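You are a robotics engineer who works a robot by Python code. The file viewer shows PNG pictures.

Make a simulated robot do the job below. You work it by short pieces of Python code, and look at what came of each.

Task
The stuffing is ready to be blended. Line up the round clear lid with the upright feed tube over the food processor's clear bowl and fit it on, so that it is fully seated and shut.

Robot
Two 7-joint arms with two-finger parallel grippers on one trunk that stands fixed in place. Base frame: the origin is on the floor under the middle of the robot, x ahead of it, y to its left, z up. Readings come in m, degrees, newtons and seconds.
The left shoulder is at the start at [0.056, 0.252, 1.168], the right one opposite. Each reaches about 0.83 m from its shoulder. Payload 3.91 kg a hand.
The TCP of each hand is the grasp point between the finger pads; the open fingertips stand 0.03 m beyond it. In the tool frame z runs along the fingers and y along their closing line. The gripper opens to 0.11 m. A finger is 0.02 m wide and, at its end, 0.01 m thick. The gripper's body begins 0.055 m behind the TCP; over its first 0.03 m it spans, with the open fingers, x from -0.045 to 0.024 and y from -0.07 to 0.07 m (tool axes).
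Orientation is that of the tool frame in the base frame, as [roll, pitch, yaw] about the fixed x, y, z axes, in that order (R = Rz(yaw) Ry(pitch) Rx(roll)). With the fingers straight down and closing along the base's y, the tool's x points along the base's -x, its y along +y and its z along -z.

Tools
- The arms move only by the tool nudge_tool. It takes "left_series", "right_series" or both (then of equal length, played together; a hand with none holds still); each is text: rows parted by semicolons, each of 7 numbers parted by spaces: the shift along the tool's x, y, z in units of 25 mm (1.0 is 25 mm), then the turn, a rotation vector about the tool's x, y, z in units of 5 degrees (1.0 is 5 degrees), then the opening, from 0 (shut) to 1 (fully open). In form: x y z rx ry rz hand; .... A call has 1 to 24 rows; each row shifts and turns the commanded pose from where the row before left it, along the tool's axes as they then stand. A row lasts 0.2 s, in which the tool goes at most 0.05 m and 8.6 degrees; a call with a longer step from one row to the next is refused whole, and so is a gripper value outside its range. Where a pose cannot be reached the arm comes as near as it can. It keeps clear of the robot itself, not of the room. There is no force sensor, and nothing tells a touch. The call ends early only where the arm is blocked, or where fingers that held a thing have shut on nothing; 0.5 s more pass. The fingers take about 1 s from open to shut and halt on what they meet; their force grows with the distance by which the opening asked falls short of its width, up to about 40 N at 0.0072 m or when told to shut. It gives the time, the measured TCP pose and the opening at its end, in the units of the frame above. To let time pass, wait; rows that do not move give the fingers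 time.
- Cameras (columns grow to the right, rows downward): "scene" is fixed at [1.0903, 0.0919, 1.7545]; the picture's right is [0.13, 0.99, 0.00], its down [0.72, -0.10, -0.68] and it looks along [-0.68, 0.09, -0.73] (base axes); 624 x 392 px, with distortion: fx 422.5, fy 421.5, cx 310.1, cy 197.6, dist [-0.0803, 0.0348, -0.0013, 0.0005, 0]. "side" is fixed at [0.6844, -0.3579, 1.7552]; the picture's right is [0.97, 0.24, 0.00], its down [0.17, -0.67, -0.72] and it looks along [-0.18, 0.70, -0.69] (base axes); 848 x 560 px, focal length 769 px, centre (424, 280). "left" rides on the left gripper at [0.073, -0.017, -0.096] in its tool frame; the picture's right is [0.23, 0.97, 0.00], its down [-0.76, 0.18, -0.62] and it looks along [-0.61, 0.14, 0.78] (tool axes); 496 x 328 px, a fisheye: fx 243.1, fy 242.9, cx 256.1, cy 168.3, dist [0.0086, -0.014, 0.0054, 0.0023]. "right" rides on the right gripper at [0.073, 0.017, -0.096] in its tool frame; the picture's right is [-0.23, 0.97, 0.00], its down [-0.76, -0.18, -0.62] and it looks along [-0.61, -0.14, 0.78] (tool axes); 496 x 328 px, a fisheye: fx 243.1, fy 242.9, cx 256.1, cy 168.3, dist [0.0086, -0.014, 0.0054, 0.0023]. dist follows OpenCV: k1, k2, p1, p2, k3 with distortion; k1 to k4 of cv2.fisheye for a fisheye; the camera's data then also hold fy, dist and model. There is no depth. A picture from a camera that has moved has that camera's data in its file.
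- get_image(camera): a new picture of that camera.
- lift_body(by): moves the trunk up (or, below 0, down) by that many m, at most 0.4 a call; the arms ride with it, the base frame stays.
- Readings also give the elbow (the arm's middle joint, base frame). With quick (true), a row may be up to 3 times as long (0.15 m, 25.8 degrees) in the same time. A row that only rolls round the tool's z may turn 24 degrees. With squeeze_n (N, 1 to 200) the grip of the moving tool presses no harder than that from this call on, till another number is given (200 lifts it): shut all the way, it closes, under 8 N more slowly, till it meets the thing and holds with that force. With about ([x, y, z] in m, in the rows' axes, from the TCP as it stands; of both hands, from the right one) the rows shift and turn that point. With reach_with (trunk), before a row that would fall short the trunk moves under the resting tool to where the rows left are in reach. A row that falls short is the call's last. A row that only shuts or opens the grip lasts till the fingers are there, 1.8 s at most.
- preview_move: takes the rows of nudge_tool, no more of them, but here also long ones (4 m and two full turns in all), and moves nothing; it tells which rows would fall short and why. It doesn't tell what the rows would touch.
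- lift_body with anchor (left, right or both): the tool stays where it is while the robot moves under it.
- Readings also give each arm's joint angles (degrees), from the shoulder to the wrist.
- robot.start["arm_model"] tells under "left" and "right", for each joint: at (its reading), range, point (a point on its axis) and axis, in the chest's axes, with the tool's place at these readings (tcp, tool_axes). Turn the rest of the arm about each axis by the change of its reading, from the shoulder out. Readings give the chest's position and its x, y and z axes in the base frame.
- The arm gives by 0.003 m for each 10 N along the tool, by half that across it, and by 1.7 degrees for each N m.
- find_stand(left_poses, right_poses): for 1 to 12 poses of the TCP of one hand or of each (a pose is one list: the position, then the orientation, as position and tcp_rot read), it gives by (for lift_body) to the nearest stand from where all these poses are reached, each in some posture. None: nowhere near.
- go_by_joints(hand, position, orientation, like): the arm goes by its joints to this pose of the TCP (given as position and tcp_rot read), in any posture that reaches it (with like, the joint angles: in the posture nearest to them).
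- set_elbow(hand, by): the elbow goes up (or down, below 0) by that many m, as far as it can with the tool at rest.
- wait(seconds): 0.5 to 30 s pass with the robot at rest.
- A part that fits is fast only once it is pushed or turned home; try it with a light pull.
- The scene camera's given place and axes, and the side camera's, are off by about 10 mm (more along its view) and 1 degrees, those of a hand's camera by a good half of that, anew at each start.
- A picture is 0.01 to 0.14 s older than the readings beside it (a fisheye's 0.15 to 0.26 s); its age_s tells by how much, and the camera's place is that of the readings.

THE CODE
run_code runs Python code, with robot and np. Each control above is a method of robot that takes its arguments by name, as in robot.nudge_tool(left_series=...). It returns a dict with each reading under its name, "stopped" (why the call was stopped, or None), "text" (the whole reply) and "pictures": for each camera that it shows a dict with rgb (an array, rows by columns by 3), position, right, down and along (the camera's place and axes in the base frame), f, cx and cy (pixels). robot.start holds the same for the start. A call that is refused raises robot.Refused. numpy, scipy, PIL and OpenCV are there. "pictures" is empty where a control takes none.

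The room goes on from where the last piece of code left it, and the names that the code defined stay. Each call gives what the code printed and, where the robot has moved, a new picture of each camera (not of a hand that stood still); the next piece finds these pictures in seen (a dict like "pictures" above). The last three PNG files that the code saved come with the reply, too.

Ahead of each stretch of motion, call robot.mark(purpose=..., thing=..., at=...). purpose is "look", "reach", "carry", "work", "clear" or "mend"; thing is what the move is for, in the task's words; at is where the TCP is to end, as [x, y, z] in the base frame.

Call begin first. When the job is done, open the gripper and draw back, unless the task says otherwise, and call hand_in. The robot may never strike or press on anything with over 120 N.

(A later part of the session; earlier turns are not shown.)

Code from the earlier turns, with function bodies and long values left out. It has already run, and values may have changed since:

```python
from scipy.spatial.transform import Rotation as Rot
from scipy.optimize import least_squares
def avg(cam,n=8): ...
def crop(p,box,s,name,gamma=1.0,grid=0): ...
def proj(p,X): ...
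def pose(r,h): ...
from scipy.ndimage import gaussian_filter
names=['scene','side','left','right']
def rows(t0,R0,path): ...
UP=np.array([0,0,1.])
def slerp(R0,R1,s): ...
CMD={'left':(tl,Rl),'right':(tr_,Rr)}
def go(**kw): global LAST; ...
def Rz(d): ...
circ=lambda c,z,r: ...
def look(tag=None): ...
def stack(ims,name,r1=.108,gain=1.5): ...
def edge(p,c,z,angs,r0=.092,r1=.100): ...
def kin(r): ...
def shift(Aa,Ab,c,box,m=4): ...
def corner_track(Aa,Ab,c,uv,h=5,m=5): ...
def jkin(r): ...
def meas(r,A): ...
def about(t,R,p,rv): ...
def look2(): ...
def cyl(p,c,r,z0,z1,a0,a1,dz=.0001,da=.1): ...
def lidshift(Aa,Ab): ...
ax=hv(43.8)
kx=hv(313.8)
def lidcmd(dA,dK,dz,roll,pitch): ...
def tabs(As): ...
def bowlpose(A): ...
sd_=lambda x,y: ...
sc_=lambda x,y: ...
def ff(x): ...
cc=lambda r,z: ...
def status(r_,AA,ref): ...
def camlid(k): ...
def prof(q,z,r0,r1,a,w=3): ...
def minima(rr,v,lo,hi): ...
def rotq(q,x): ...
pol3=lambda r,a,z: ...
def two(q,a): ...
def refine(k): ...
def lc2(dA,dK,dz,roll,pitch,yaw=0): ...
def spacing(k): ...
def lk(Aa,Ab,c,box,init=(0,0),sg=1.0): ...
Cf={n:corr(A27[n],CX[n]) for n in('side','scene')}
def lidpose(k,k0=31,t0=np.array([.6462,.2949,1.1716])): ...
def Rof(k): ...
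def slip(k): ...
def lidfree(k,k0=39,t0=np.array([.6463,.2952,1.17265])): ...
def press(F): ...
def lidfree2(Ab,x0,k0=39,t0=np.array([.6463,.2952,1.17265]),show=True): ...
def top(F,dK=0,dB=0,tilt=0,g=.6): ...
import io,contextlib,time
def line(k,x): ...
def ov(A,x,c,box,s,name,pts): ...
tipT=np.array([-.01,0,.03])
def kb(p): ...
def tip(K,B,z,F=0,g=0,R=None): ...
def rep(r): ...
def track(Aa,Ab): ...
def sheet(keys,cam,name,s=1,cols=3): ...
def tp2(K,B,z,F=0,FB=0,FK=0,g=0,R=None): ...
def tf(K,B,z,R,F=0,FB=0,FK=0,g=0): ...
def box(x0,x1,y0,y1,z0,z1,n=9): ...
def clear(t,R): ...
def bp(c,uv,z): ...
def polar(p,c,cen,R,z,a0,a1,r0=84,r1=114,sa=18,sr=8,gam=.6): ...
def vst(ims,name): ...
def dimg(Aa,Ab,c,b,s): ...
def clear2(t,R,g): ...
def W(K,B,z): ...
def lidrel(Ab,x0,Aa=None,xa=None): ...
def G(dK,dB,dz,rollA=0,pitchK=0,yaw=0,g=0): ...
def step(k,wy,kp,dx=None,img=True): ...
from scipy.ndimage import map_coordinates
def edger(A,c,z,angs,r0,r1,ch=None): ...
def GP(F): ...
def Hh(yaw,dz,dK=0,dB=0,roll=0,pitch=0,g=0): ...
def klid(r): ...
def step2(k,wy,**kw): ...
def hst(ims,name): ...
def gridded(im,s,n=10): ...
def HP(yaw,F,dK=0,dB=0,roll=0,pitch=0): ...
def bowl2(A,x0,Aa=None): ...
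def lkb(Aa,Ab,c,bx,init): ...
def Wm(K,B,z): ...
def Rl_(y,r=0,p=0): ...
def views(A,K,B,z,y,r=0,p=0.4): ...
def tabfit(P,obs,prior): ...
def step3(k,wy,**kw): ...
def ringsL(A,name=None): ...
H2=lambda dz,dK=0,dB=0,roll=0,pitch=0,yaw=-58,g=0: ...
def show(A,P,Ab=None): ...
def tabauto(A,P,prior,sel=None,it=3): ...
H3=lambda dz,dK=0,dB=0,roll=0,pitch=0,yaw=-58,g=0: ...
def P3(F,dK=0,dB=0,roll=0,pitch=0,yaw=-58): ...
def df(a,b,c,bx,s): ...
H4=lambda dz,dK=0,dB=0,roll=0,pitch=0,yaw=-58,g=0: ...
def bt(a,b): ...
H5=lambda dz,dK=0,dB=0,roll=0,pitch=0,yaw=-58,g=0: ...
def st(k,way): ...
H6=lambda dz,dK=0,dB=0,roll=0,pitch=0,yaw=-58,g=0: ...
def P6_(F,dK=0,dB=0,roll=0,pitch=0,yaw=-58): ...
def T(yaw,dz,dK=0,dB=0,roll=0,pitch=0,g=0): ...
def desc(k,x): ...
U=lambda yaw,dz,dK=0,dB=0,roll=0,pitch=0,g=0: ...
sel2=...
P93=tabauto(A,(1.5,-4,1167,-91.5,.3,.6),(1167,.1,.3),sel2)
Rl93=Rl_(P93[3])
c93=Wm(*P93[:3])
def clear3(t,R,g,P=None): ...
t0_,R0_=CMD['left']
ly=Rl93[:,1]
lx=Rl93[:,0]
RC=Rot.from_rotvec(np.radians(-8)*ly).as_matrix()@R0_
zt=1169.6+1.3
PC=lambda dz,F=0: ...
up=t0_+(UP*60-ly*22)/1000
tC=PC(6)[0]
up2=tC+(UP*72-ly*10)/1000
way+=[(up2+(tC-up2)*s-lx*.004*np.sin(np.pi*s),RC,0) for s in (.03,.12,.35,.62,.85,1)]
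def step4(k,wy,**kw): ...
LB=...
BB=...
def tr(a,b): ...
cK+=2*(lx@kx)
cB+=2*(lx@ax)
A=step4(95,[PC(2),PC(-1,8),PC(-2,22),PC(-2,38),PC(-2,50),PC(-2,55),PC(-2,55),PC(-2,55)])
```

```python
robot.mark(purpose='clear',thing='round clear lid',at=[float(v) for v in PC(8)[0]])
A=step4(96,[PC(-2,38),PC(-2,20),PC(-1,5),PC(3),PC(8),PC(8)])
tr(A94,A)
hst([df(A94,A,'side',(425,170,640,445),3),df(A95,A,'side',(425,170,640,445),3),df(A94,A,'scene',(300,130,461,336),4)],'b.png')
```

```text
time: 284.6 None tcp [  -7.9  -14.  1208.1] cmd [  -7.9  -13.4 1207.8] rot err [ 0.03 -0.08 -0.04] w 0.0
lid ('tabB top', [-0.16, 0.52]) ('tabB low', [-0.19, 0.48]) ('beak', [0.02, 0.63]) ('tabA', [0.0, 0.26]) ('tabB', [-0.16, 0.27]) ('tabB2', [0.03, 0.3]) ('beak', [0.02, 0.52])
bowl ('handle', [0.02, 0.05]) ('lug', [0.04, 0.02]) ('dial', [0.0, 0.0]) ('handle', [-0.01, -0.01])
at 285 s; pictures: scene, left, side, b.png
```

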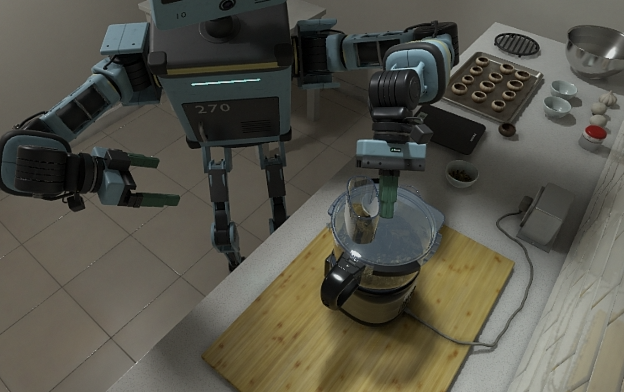

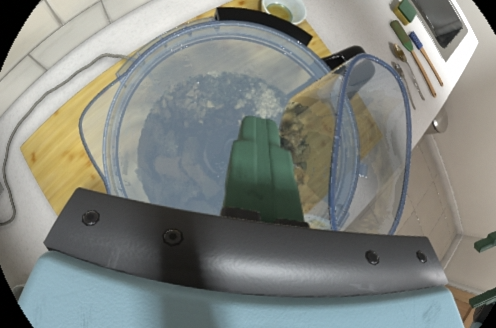

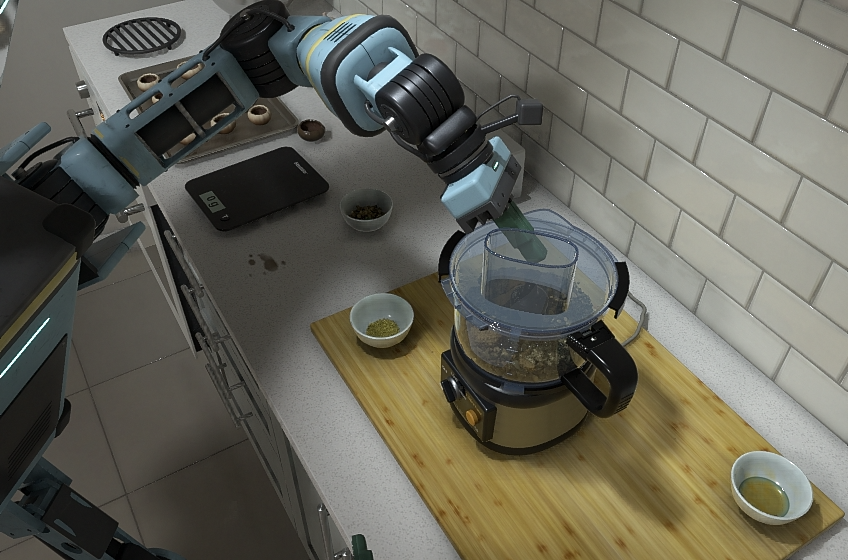

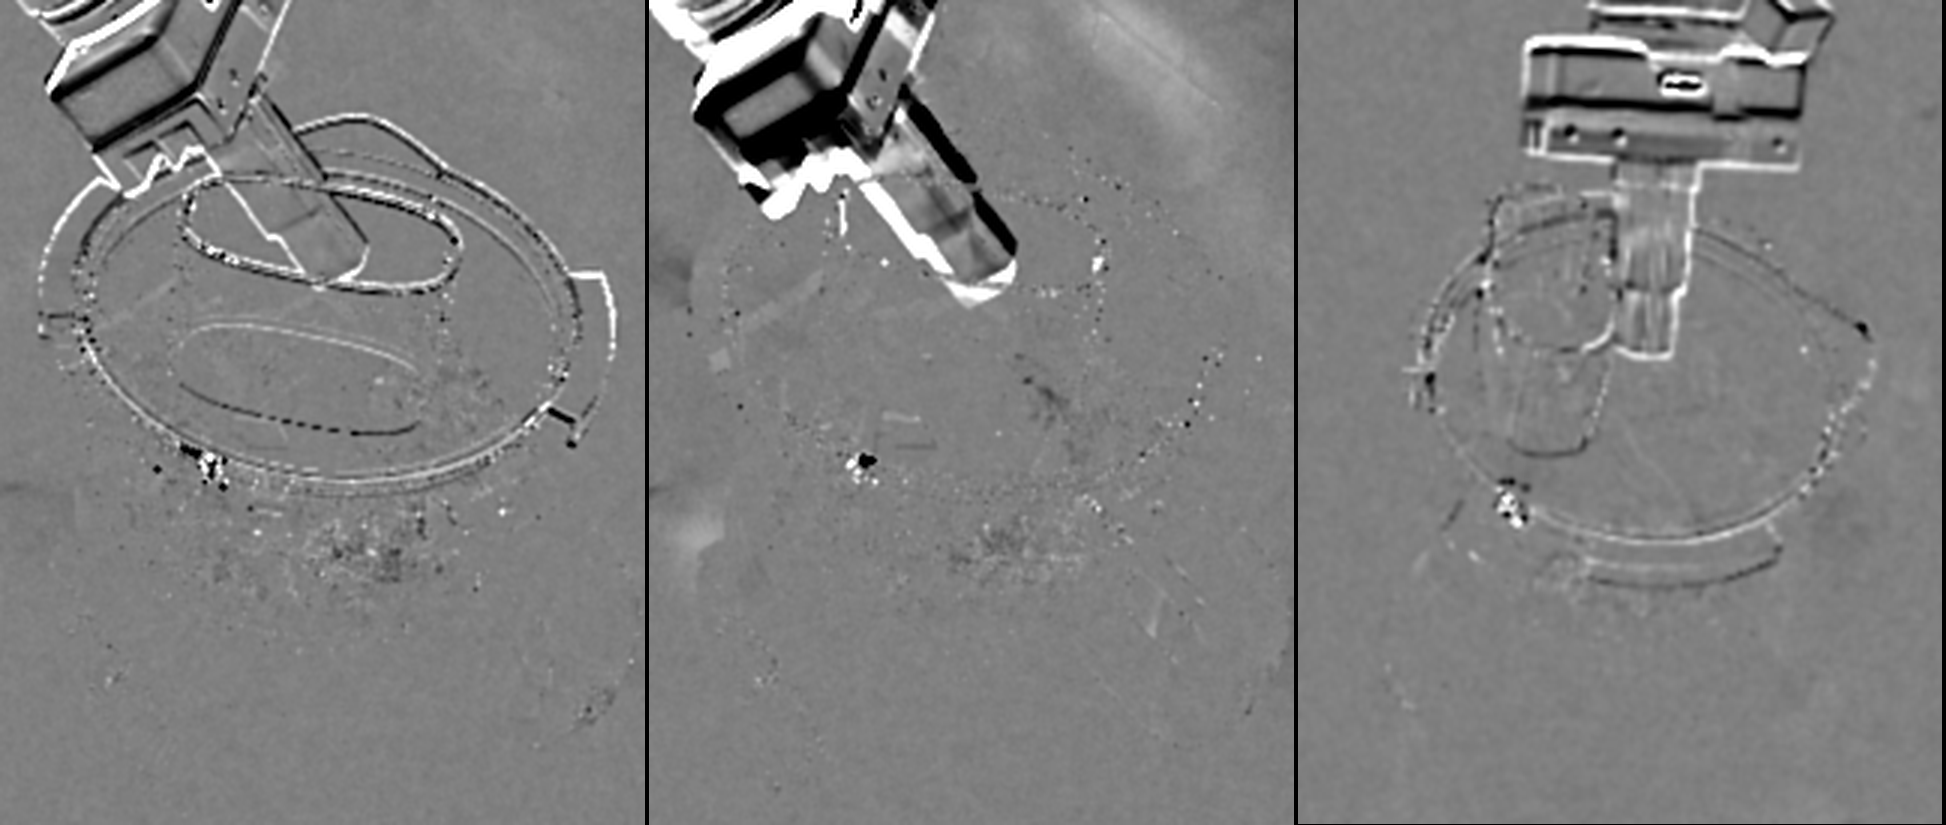

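```python
tS,RS=CMD['left']; tE,RE,_=U(-47,16); u1=tS+(UP*74-ly*8)/1000; u2=tE+(UP*46-ly*14)/1000
way=[(tS+(u1-tS)*s-lx*d/1000,RS,g) for s,d,g in((.12,2,0),(.4,5,0),(.72,5,.05),(.95,2,.18))]
way+=[(u1+(u2-u1)*s+UP*.005*np.sin(np.pi*s),slerp(RS,RE,s),g) for s,g in((.12,.35),(.4,.5),(.72,.62),(.95,.62))]
way+=[(u2+(tE-u2)*s,RE,.62) for s in (.08,.3,.62,.88,1)]
print([min(clear3(*w),clear3(w[0],w[1],way[max(i-3,0)][2])) for i,w in enumerate(way)])
robot.mark(purpose='reach',thing='round clear lid',at=[float(v) for v in tE])
A=step4(97,way); tr(A96,A)
hst([crop(a['left'],(100,10,400,240),3.1,None,.8) for a in (A93,A)],'b.png')
```

```text
[2.2, 5.2, 6.6, 12.9, 17.0, 18.0, 16.2, 13.2, 8.8, 4.8, 4.8, 4.8, 4.8]
time: 287.6 None tcp [  28.8  -42.4 1233.5] cmd [  29.   -44.1 1234.2] rot err [-0.19  0.02 -0.08] w 0.0686
lid ('tabB top', [0.0, -0.01]) ('tabB low', [-0.0, 0.0]) ('beak', [3.78, -0.17]) ('tabA', [-0.29, -0.13]) ('tabB', [-0.19, 0.01]) ('tabB2', [0.06, -0.12]) ('beak', [-1.45, 0.92])
bowl ('handle', [-0.04, -0.02]) ('lug', [0.07, -0.29]) ('dial', [-0.04, -0.19]) ('handle', [0.03, -0.0])
at 288 s; pictures: scene, left, side, b.png
```

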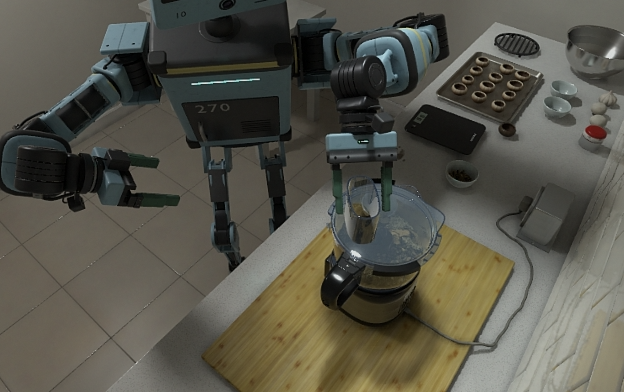

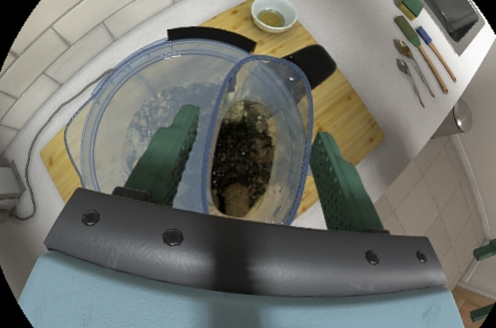

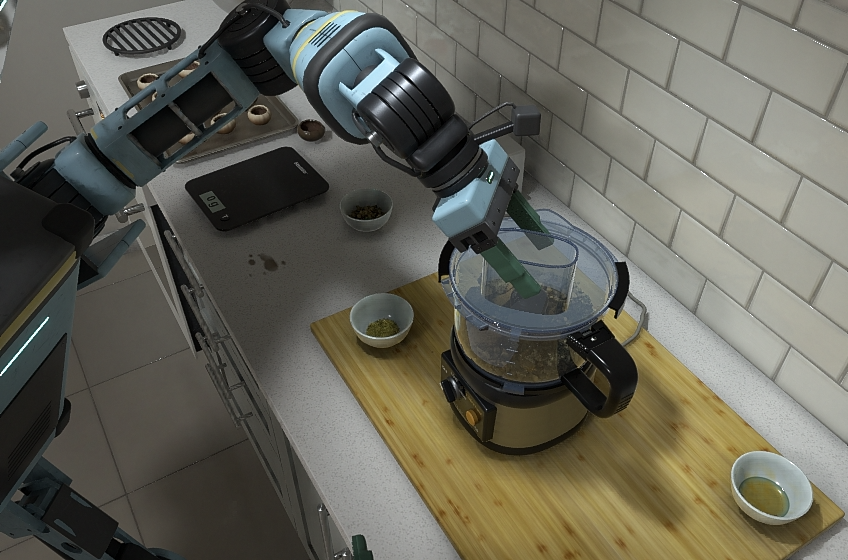

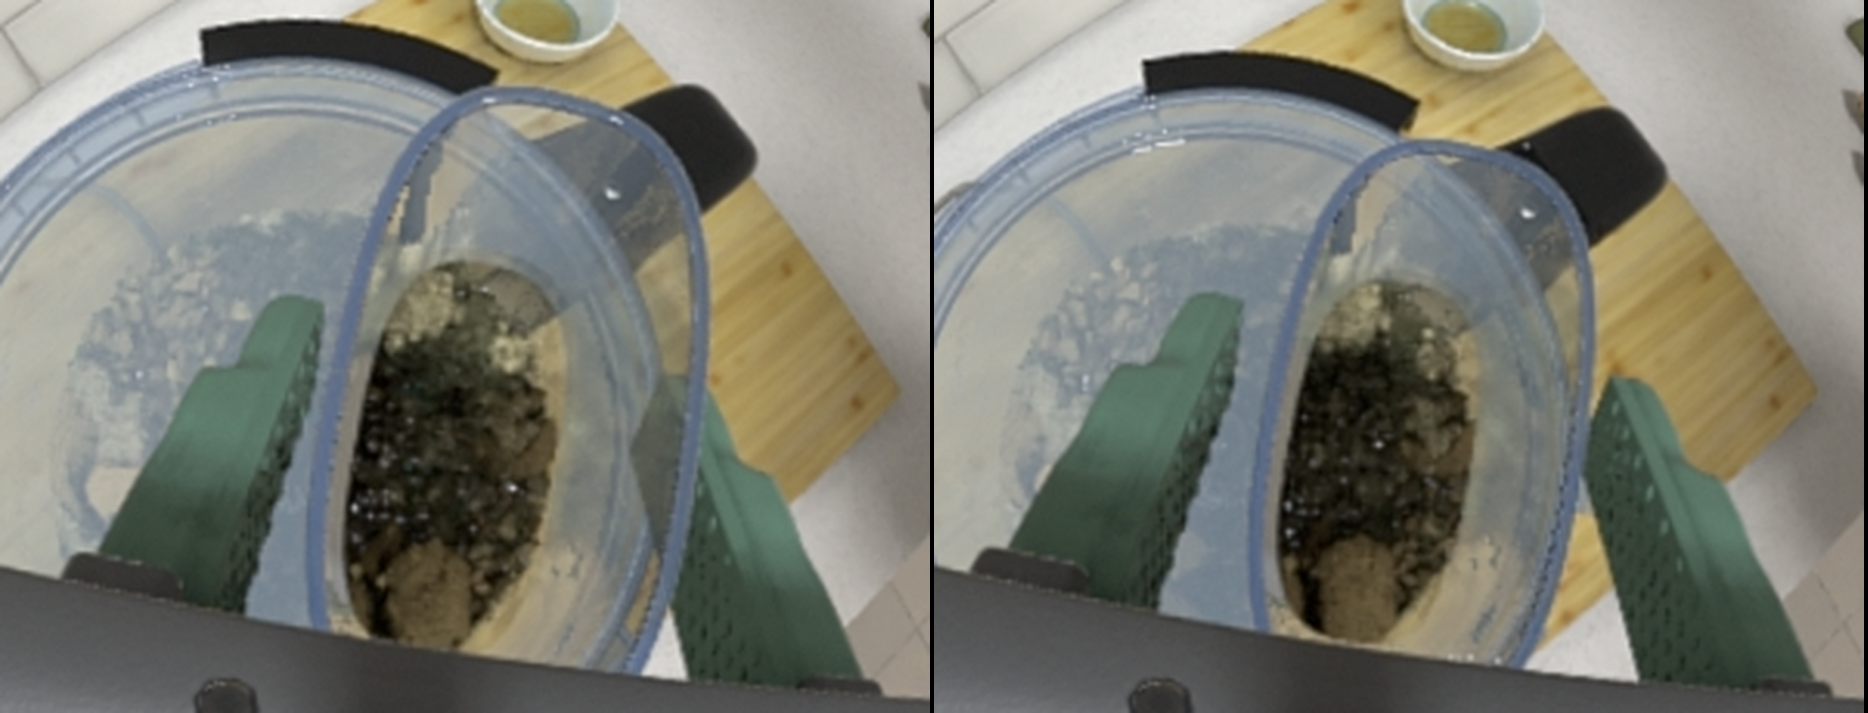

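```python
tE2=tE+lx*.0015
robot.mark(purpose='work',thing='round clear lid',at=[float(v) for v in tE2+UP*.003])
A=step4(98,[(tE2,RE,.56),(tE2,RE,0),(tE2,RE,0),(tE2+UP*.001,RE,0),(tE2+UP*.002,RE,0),(tE2+UP*.003,RE,0),(tE2+UP*.003,RE,0)],squeeze_n=4); tr(A97,A)
hst([df(A97,A,'side',(425,170,640,445),3),crop(A['side'],(425,170,640,445),3,None,.7),df(A97,A,'scene',(300,130,461,336),4)],'b.png')
```

```text
time: 290.1 None tcp [  30.7  -43.8 1235.2] cmd [  30.1  -45.2 1237.2] rot err [0.05 0.31 0.32] w 0.0518
lid ('tabB top', [0.04, 0.18]) ('tabB low', [0.16, 0.26]) ('beak', [-2.95, 0.07]) ('tabA', [-0.04, 0.46]) ('tabB', [-0.37, 0.12]) ('tabB2', [-0.12, 0.05]) ('beak', [-0.34, -0.08])
bowl ('handle', [0.27, 0.41]) ('lug', [0.03, 0.41]) ('dial', [0.03, 0.02]) ('handle', [-0.19, 0.17])
at 290 s; pictures: scene, left, side, b.png
```

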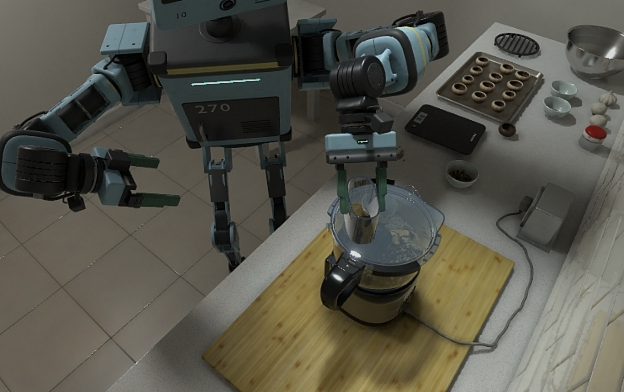

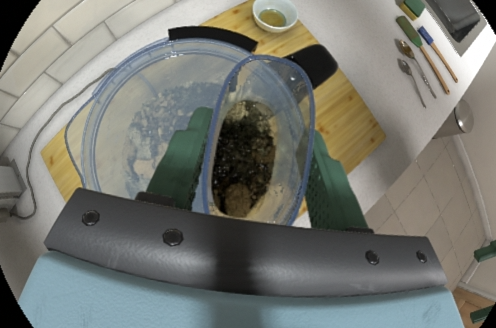

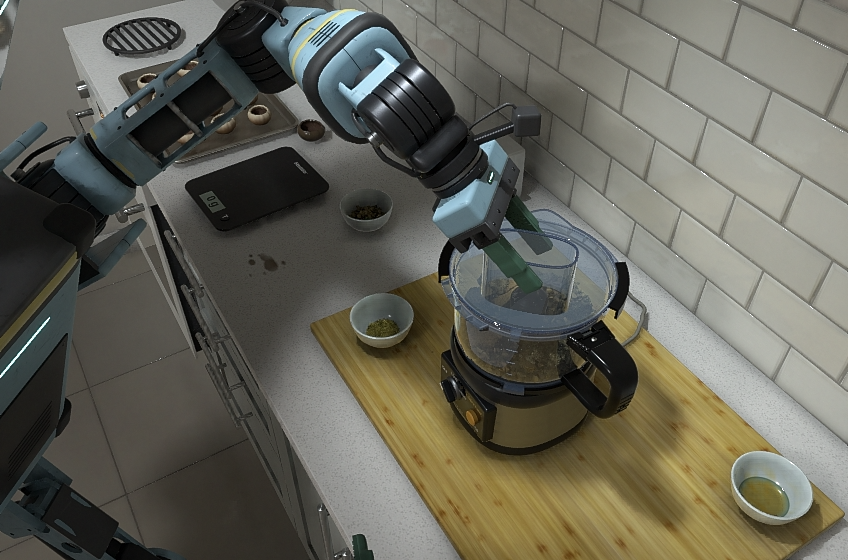

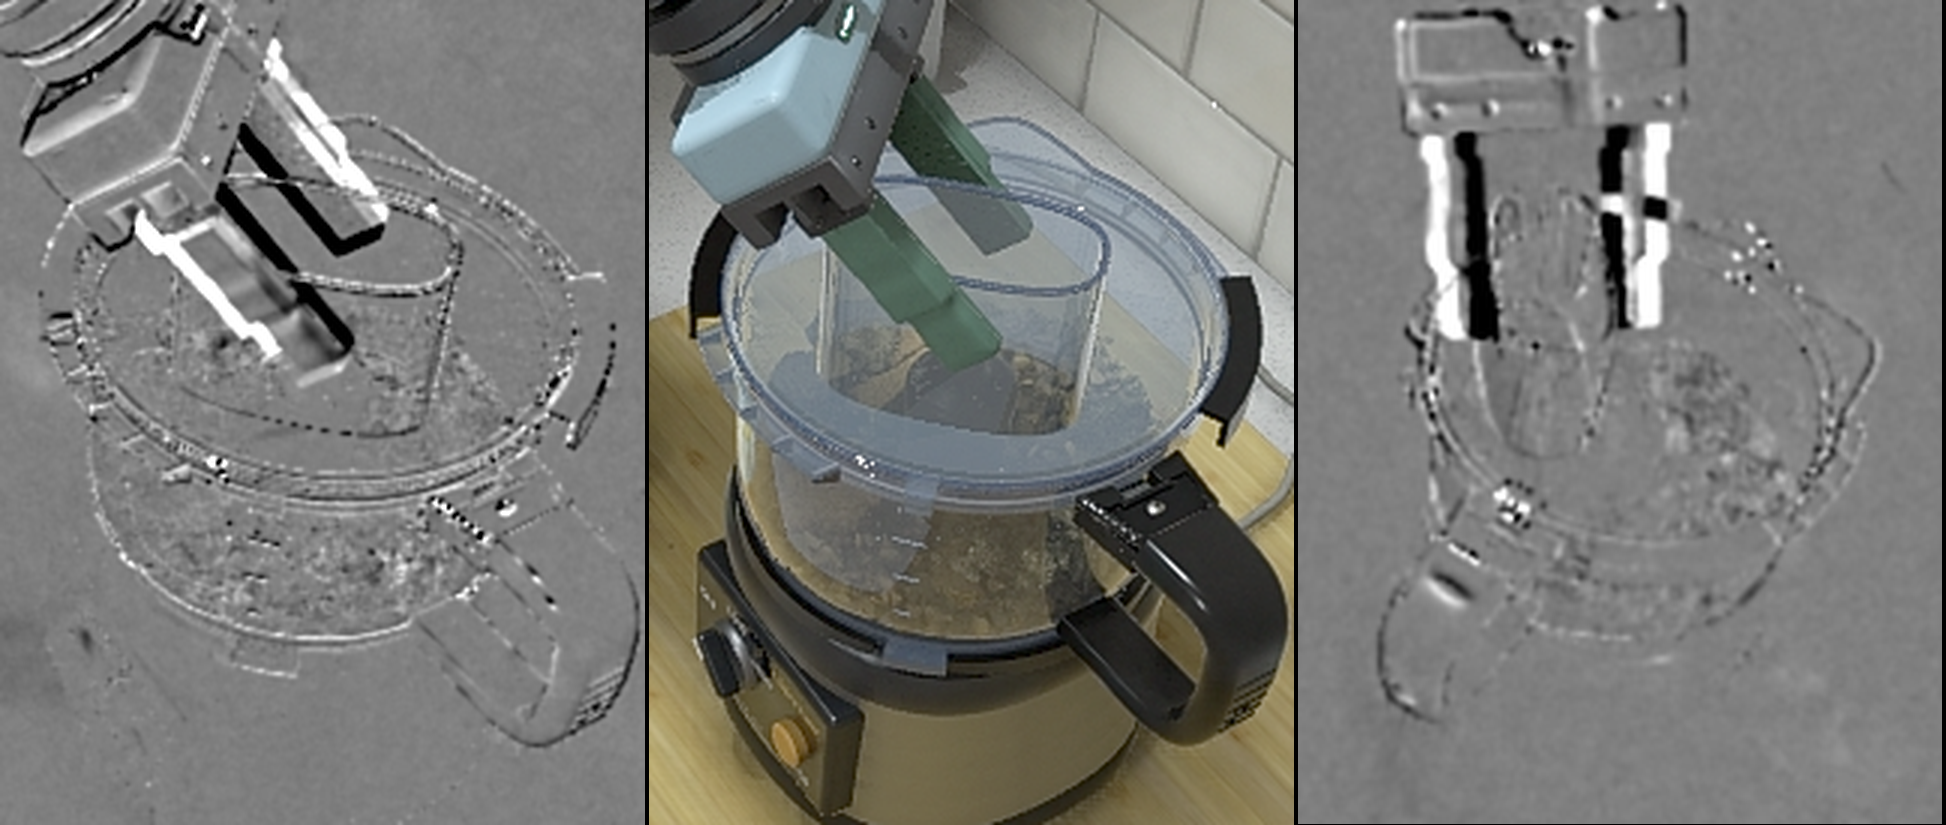

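```python
tF=tE2+UP*.095-ly*.075
robot.mark(purpose='clear',thing='round clear lid',at=[float(v) for v in tF])
way=[(tE2+UP*.0007,RE,0),(tE2+UP*.0007,RE,.66)]+[(tE2+(tF-tE2)*s,RE,g) for s,g in((.06,.75),(.2,.8),(.42,.8),(.65,.8),(.85,.8),(.96,.8),(1,.8))]
pv=robot.preview_move(left_series=rows(*CMD['left'],way))['text']; print(pv)
assert 'every row' in pv
A=step4(99,way,squeeze_n=200); tr(A96,A); tr(A98,A)
hst([df(A98,A,'side',(425,170,640,445),3),crop(A['side'],(425,170,640,445),3,None,.7),crop(A['scene'],(300,130,461,336),4,None,.7)],'b.png')
vst([crop(a['right'],(55,150,205,185),11,None,.7).rotate(180) for a in (A94,A96,A)],'c.png')
```

```text
every row is in reach
time: 292.9 None tcp [ -23.6  -97.7 1329.9] cmd [ -24.   -97.1 1329.2] rot err [ 0.03 -0.19 -0.18] w 0.0877
lid ('tabB top', [0.23, 1.6]) ('tabB low', [-0.03, 1.79]) ('beak', [0.55, 1.32]) ('tabA', [-0.2, 0.93]) ('tabB', [-0.38, 0.68]) ('tabB2', [-0.61, 0.44]) ('beak', [-2.21, 1.16])
bowl ('handle', [0.17, 0.81]) ('lug', [0.32, 0.56]) ('dial', [0.15, 0.08]) ('handle', [-0.69, -0.1])
lid ('tabB top', [0.19, 1.39]) ('tabB low', [-0.2, 1.52]) ('beak', [0.38, 1.09]) ('tabA', [0.12, 0.64]) ('tabB', [0.04, 0.56]) ('tabB2', [-0.51, 0.46]) ('beak', [-0.41, 0.47])
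bowl ('handle', [-0.09, 0.46]) ('lug', [0.12, 0.46]) ('dial', [0.14, 0.26]) ('handle', [-0.57, -0.22])
at 293 s; pictures: scene, left, side, b.png, c.png
```

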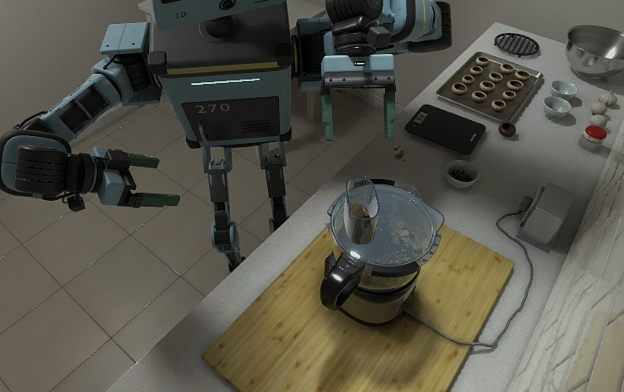

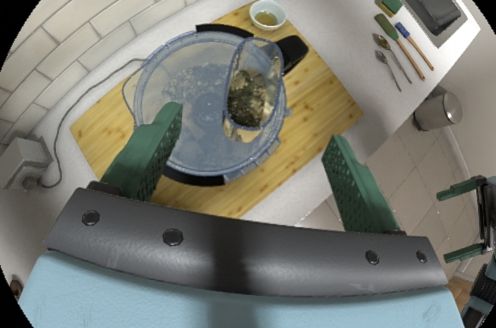

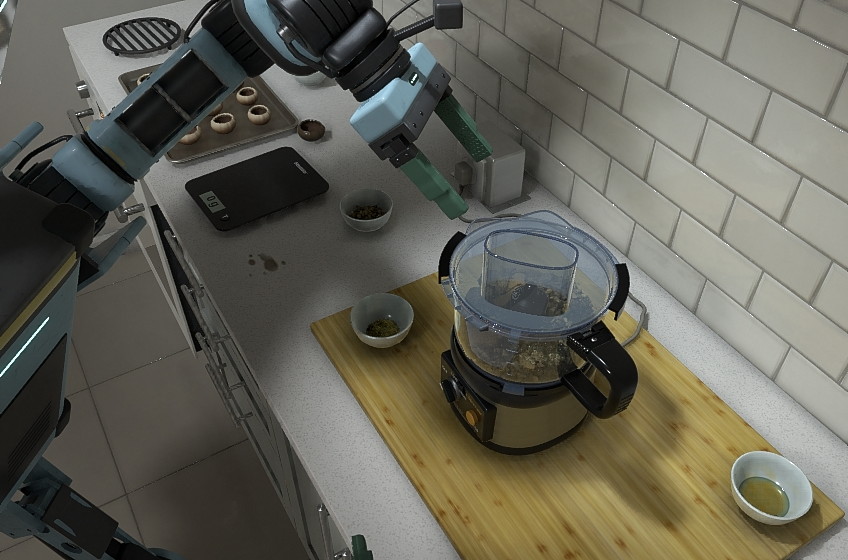

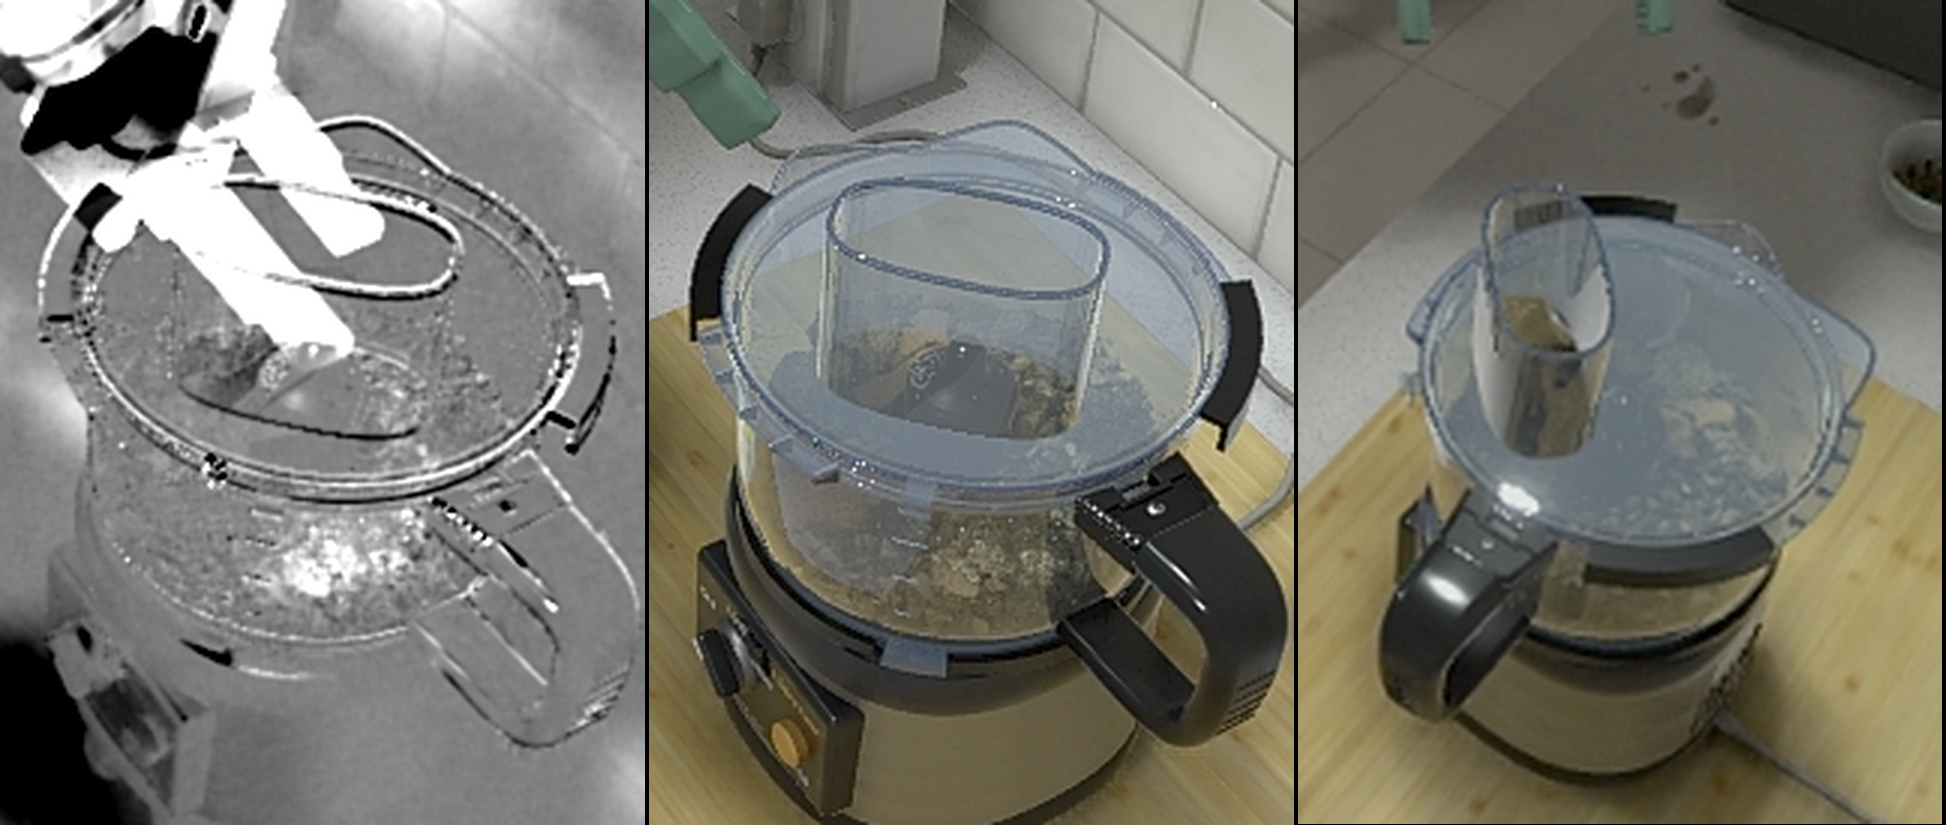

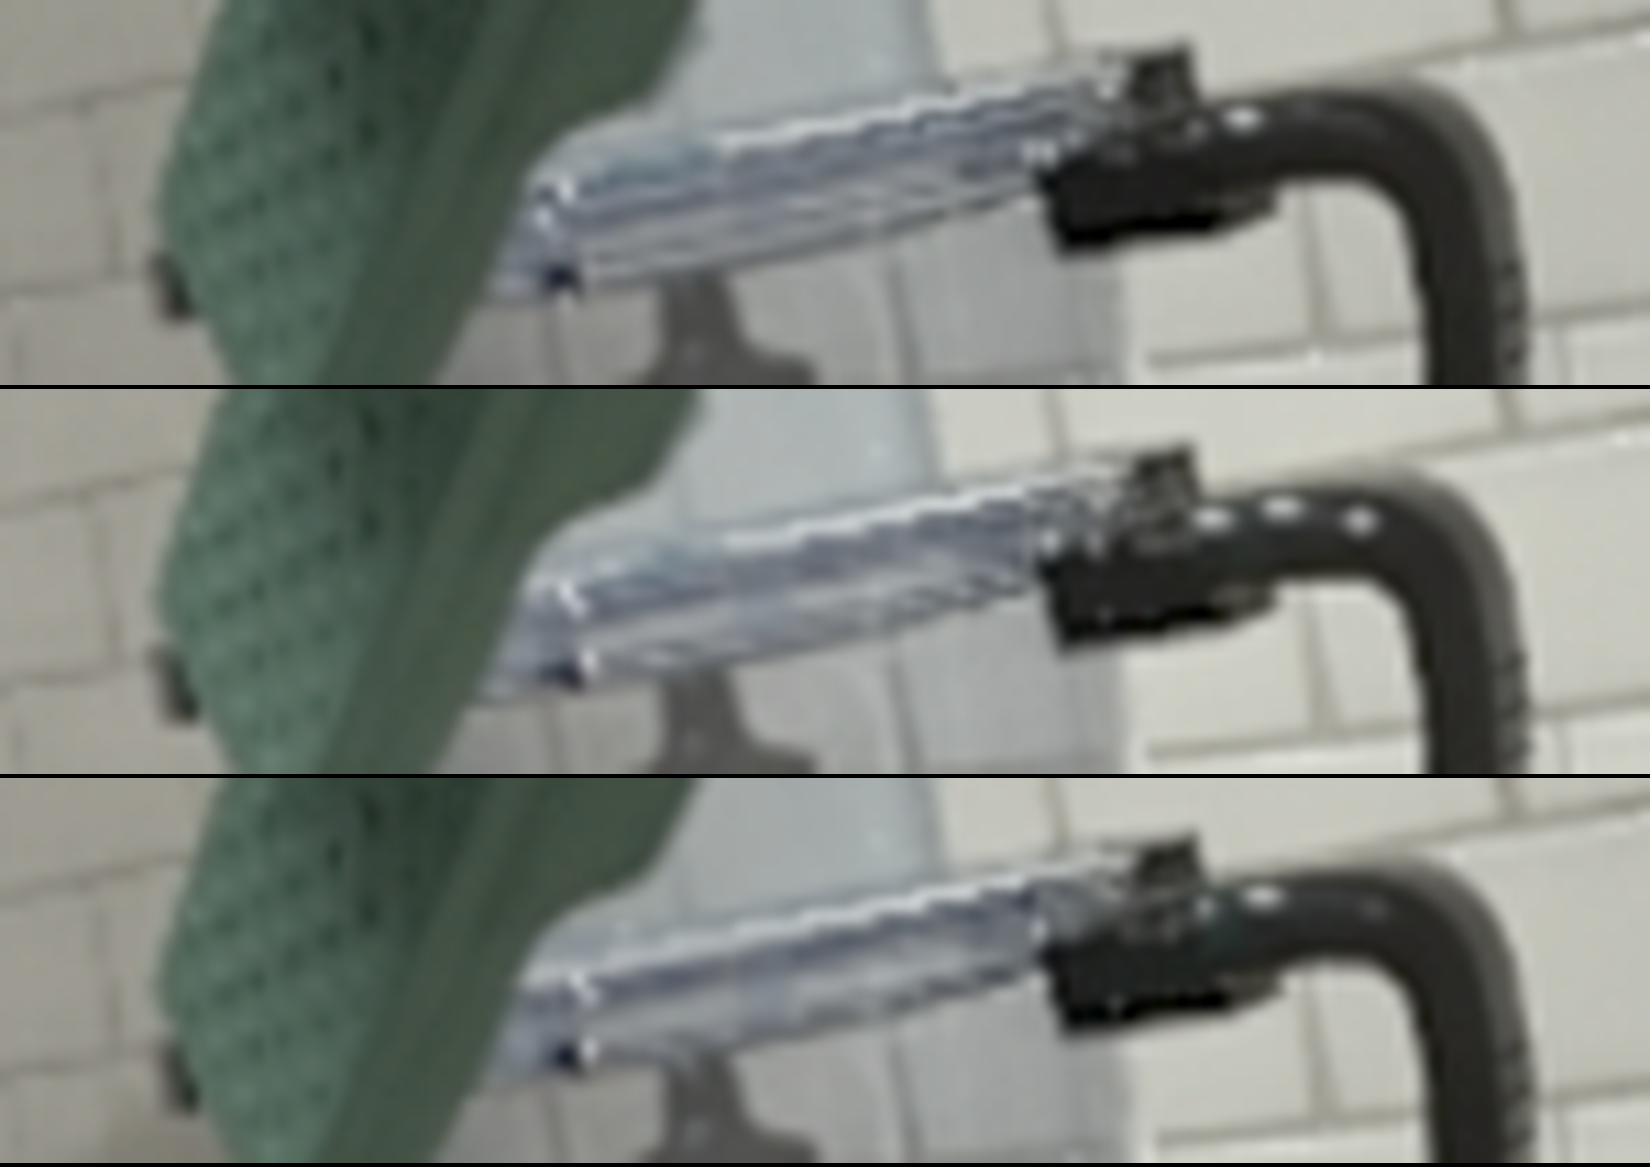

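```python
from scipy.ndimage import spline_filter
def HPF(A,c):
    a=np.log(A[c]['flt'].mean(2)+25); return (gaussian_filter(a,.8)-gaussian_filter(a,2.5))*100
def rigid(Aa,Ab,pts,cen,name):
    D=[]
    for c in ('side','scene'):
        a=HPF(Aa,c); b=spline_filter(HPF(Ab,c))
        for X,cams in pts:
            if c[1] not in cams: continue
            uv=proj(Cf[c],X/1000)[0]; u,v=np.round(uv).astype(int); h=3 if c=='side' else 2; Y,Xg=np.mgrid[v-h:v+h+1,u-h:u+h+1]; D.append((c,b,X,uv,Y,Xg,a[Y,Xg]))
    def res(x):
        out=[]; Q=Rot.from_rotvec(np.radians(x[3:]-10))
        for c,b,X,uv,Y,Xg,pa in D:
            d=proj(Cf[c],(cen+Q.apply(X-cen)+x[:3]-10)/1000)[0]-uv; q=map_coordinates(b,[Y+d[1],Xg+d[0]],order=3,prefilter=False); g=np.clip(np.sqrt((pa**2).sum()/(q**2).sum()),.6,1.6); out.append((q*g-pa).ravel())
        return np.concatenate(out)
    s=least_squares(res,np.zeros(6)+10,loss='soft_l1',f_scale=2,diff_step=1e-3); x=s.x-10
    print(name,'dK %.2f dB %.2f dz %.2f'%(x[:3]@kx,x[:3]@ax,x[2]),'rot',np.round(x[3:],2),'rms',np.std(s.fun).round(2)); return x
Lp=lambda r,a,z:c93+Rl93@pol3(r,a,z)
lidpts=[(Lp(r,a,0),'ic') for r in (96,107.6) for a in (68,76,83,90,97,104,112)]+[(Lp(107.6,a,0),'i') for a in (-68,-76,-84,-92)]+[(Lp(97,-68,0),'i'),(Lp(107.6,68,-10),'ic'),(Lp(107.6,90,-10),'c')]+[(c93+Rl93@np.array(p),cm) for p,cm in(((45,49,71),'ic'),((62,44,71),'ic'),((70,30,71),'i'),((28,44,71),'i'),((71,15,71),'i'))]
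Rb0=Rl_(-46.2); Bp=lambda r,a,z:c93+Rb0@pol3(r,a,z)
def onpl(c,uv,z):
    return least_squares(lambda x:proj(Cf[c],np.r_[x,z]/1000)[0]-uv,c93[:2]).x.tolist()+[z]
bowlpts=[(Bp(102,a,-5),'i') for a in (-101,-90,-79,-68)]+[(Bp(103,a,-5),'c') for a in (79,90,101)]+[(np.array(onpl('side',uv,z)),'i') for uv,z in(((568,336),1153),((603,322),1153),((594,339),1153),((613,334),1153),((622,347),1150),((632,362),1145),((637,385),1110),((630,406),1080),((606,418),1065),((585,403),1065),((570,386),1065),((582,358),1145),((600,378),1135))]+[(np.array(onpl('scene',uv,z)),'c') for uv,z in(((321,292),1120),((325,282),1145),((333,270),1152),((326,306),1095),((336,309),1075),((346,300),1065),((365,267),1153))]
for a,b,n in((A94,A96,'94-96'),(A96,A97,'96-97'),(A97,A98,'97-98'),(A96,A99,'96-99')):
    print(n); x=rigid(a,b,lidpts,c93,' lid '); y=rigid(a,b,bowlpts,c93,' bowl')
A100={c:avg(c,3) for c in names}; rigid(A99,A100,lidpts,c93,'99-100 lid')
vst([crop(a['side'],(470,305,610,350),12,None,.8) for a in (A94,A96,A100)],'a.png')
vst([crop(a['right'],(95,155,165,182),24,None,.8).rotate(180) for a in (A94,A96,A100)],'c.png')
```

```text
94-96
 lid  dK -0.29 dB 0.22 dz -1.08 rot [-0.02  0.05 -0.03] rms 2.97
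 bowl dK 0.05 dB 0.01 dz 0.05 rot [0.04 0.03 0.  ] rms 1.57
96-97
 lid  dK -0.04 dB 0.07 dz 0.02 rot [ 0.01  0.03 -0.04] rms 2.59
 bowl dK 0.03 dB -0.06 dz 0.05 rot [-0.   -0.01  0.01] rms 1.93
97-98
 lid  dK 0.57 dB -0.37 dz 0.03 rot [ 0.02 -0.01  0.13] rms 2.94
 bowl dK 0.61 dB -0.36 dz 0.06 rot [ 0.05 -0.04  0.09] rms 2.85
96-99
 lid  dK 1.30 dB -0.53 dz -0.89 rot [-0.04  0.03 -0.3 ] rms 4.22
 bowl dK 1.04 dB -0.60 dz 0.19 rot [0.06 0.03 0.01] rms 4.29
99-100 lid dK 0.01 dB -0.01 dz 0.01 rot [ 0. -0. -0.] rms 0.35
at 293 s; pictures: a.png, c.png
```

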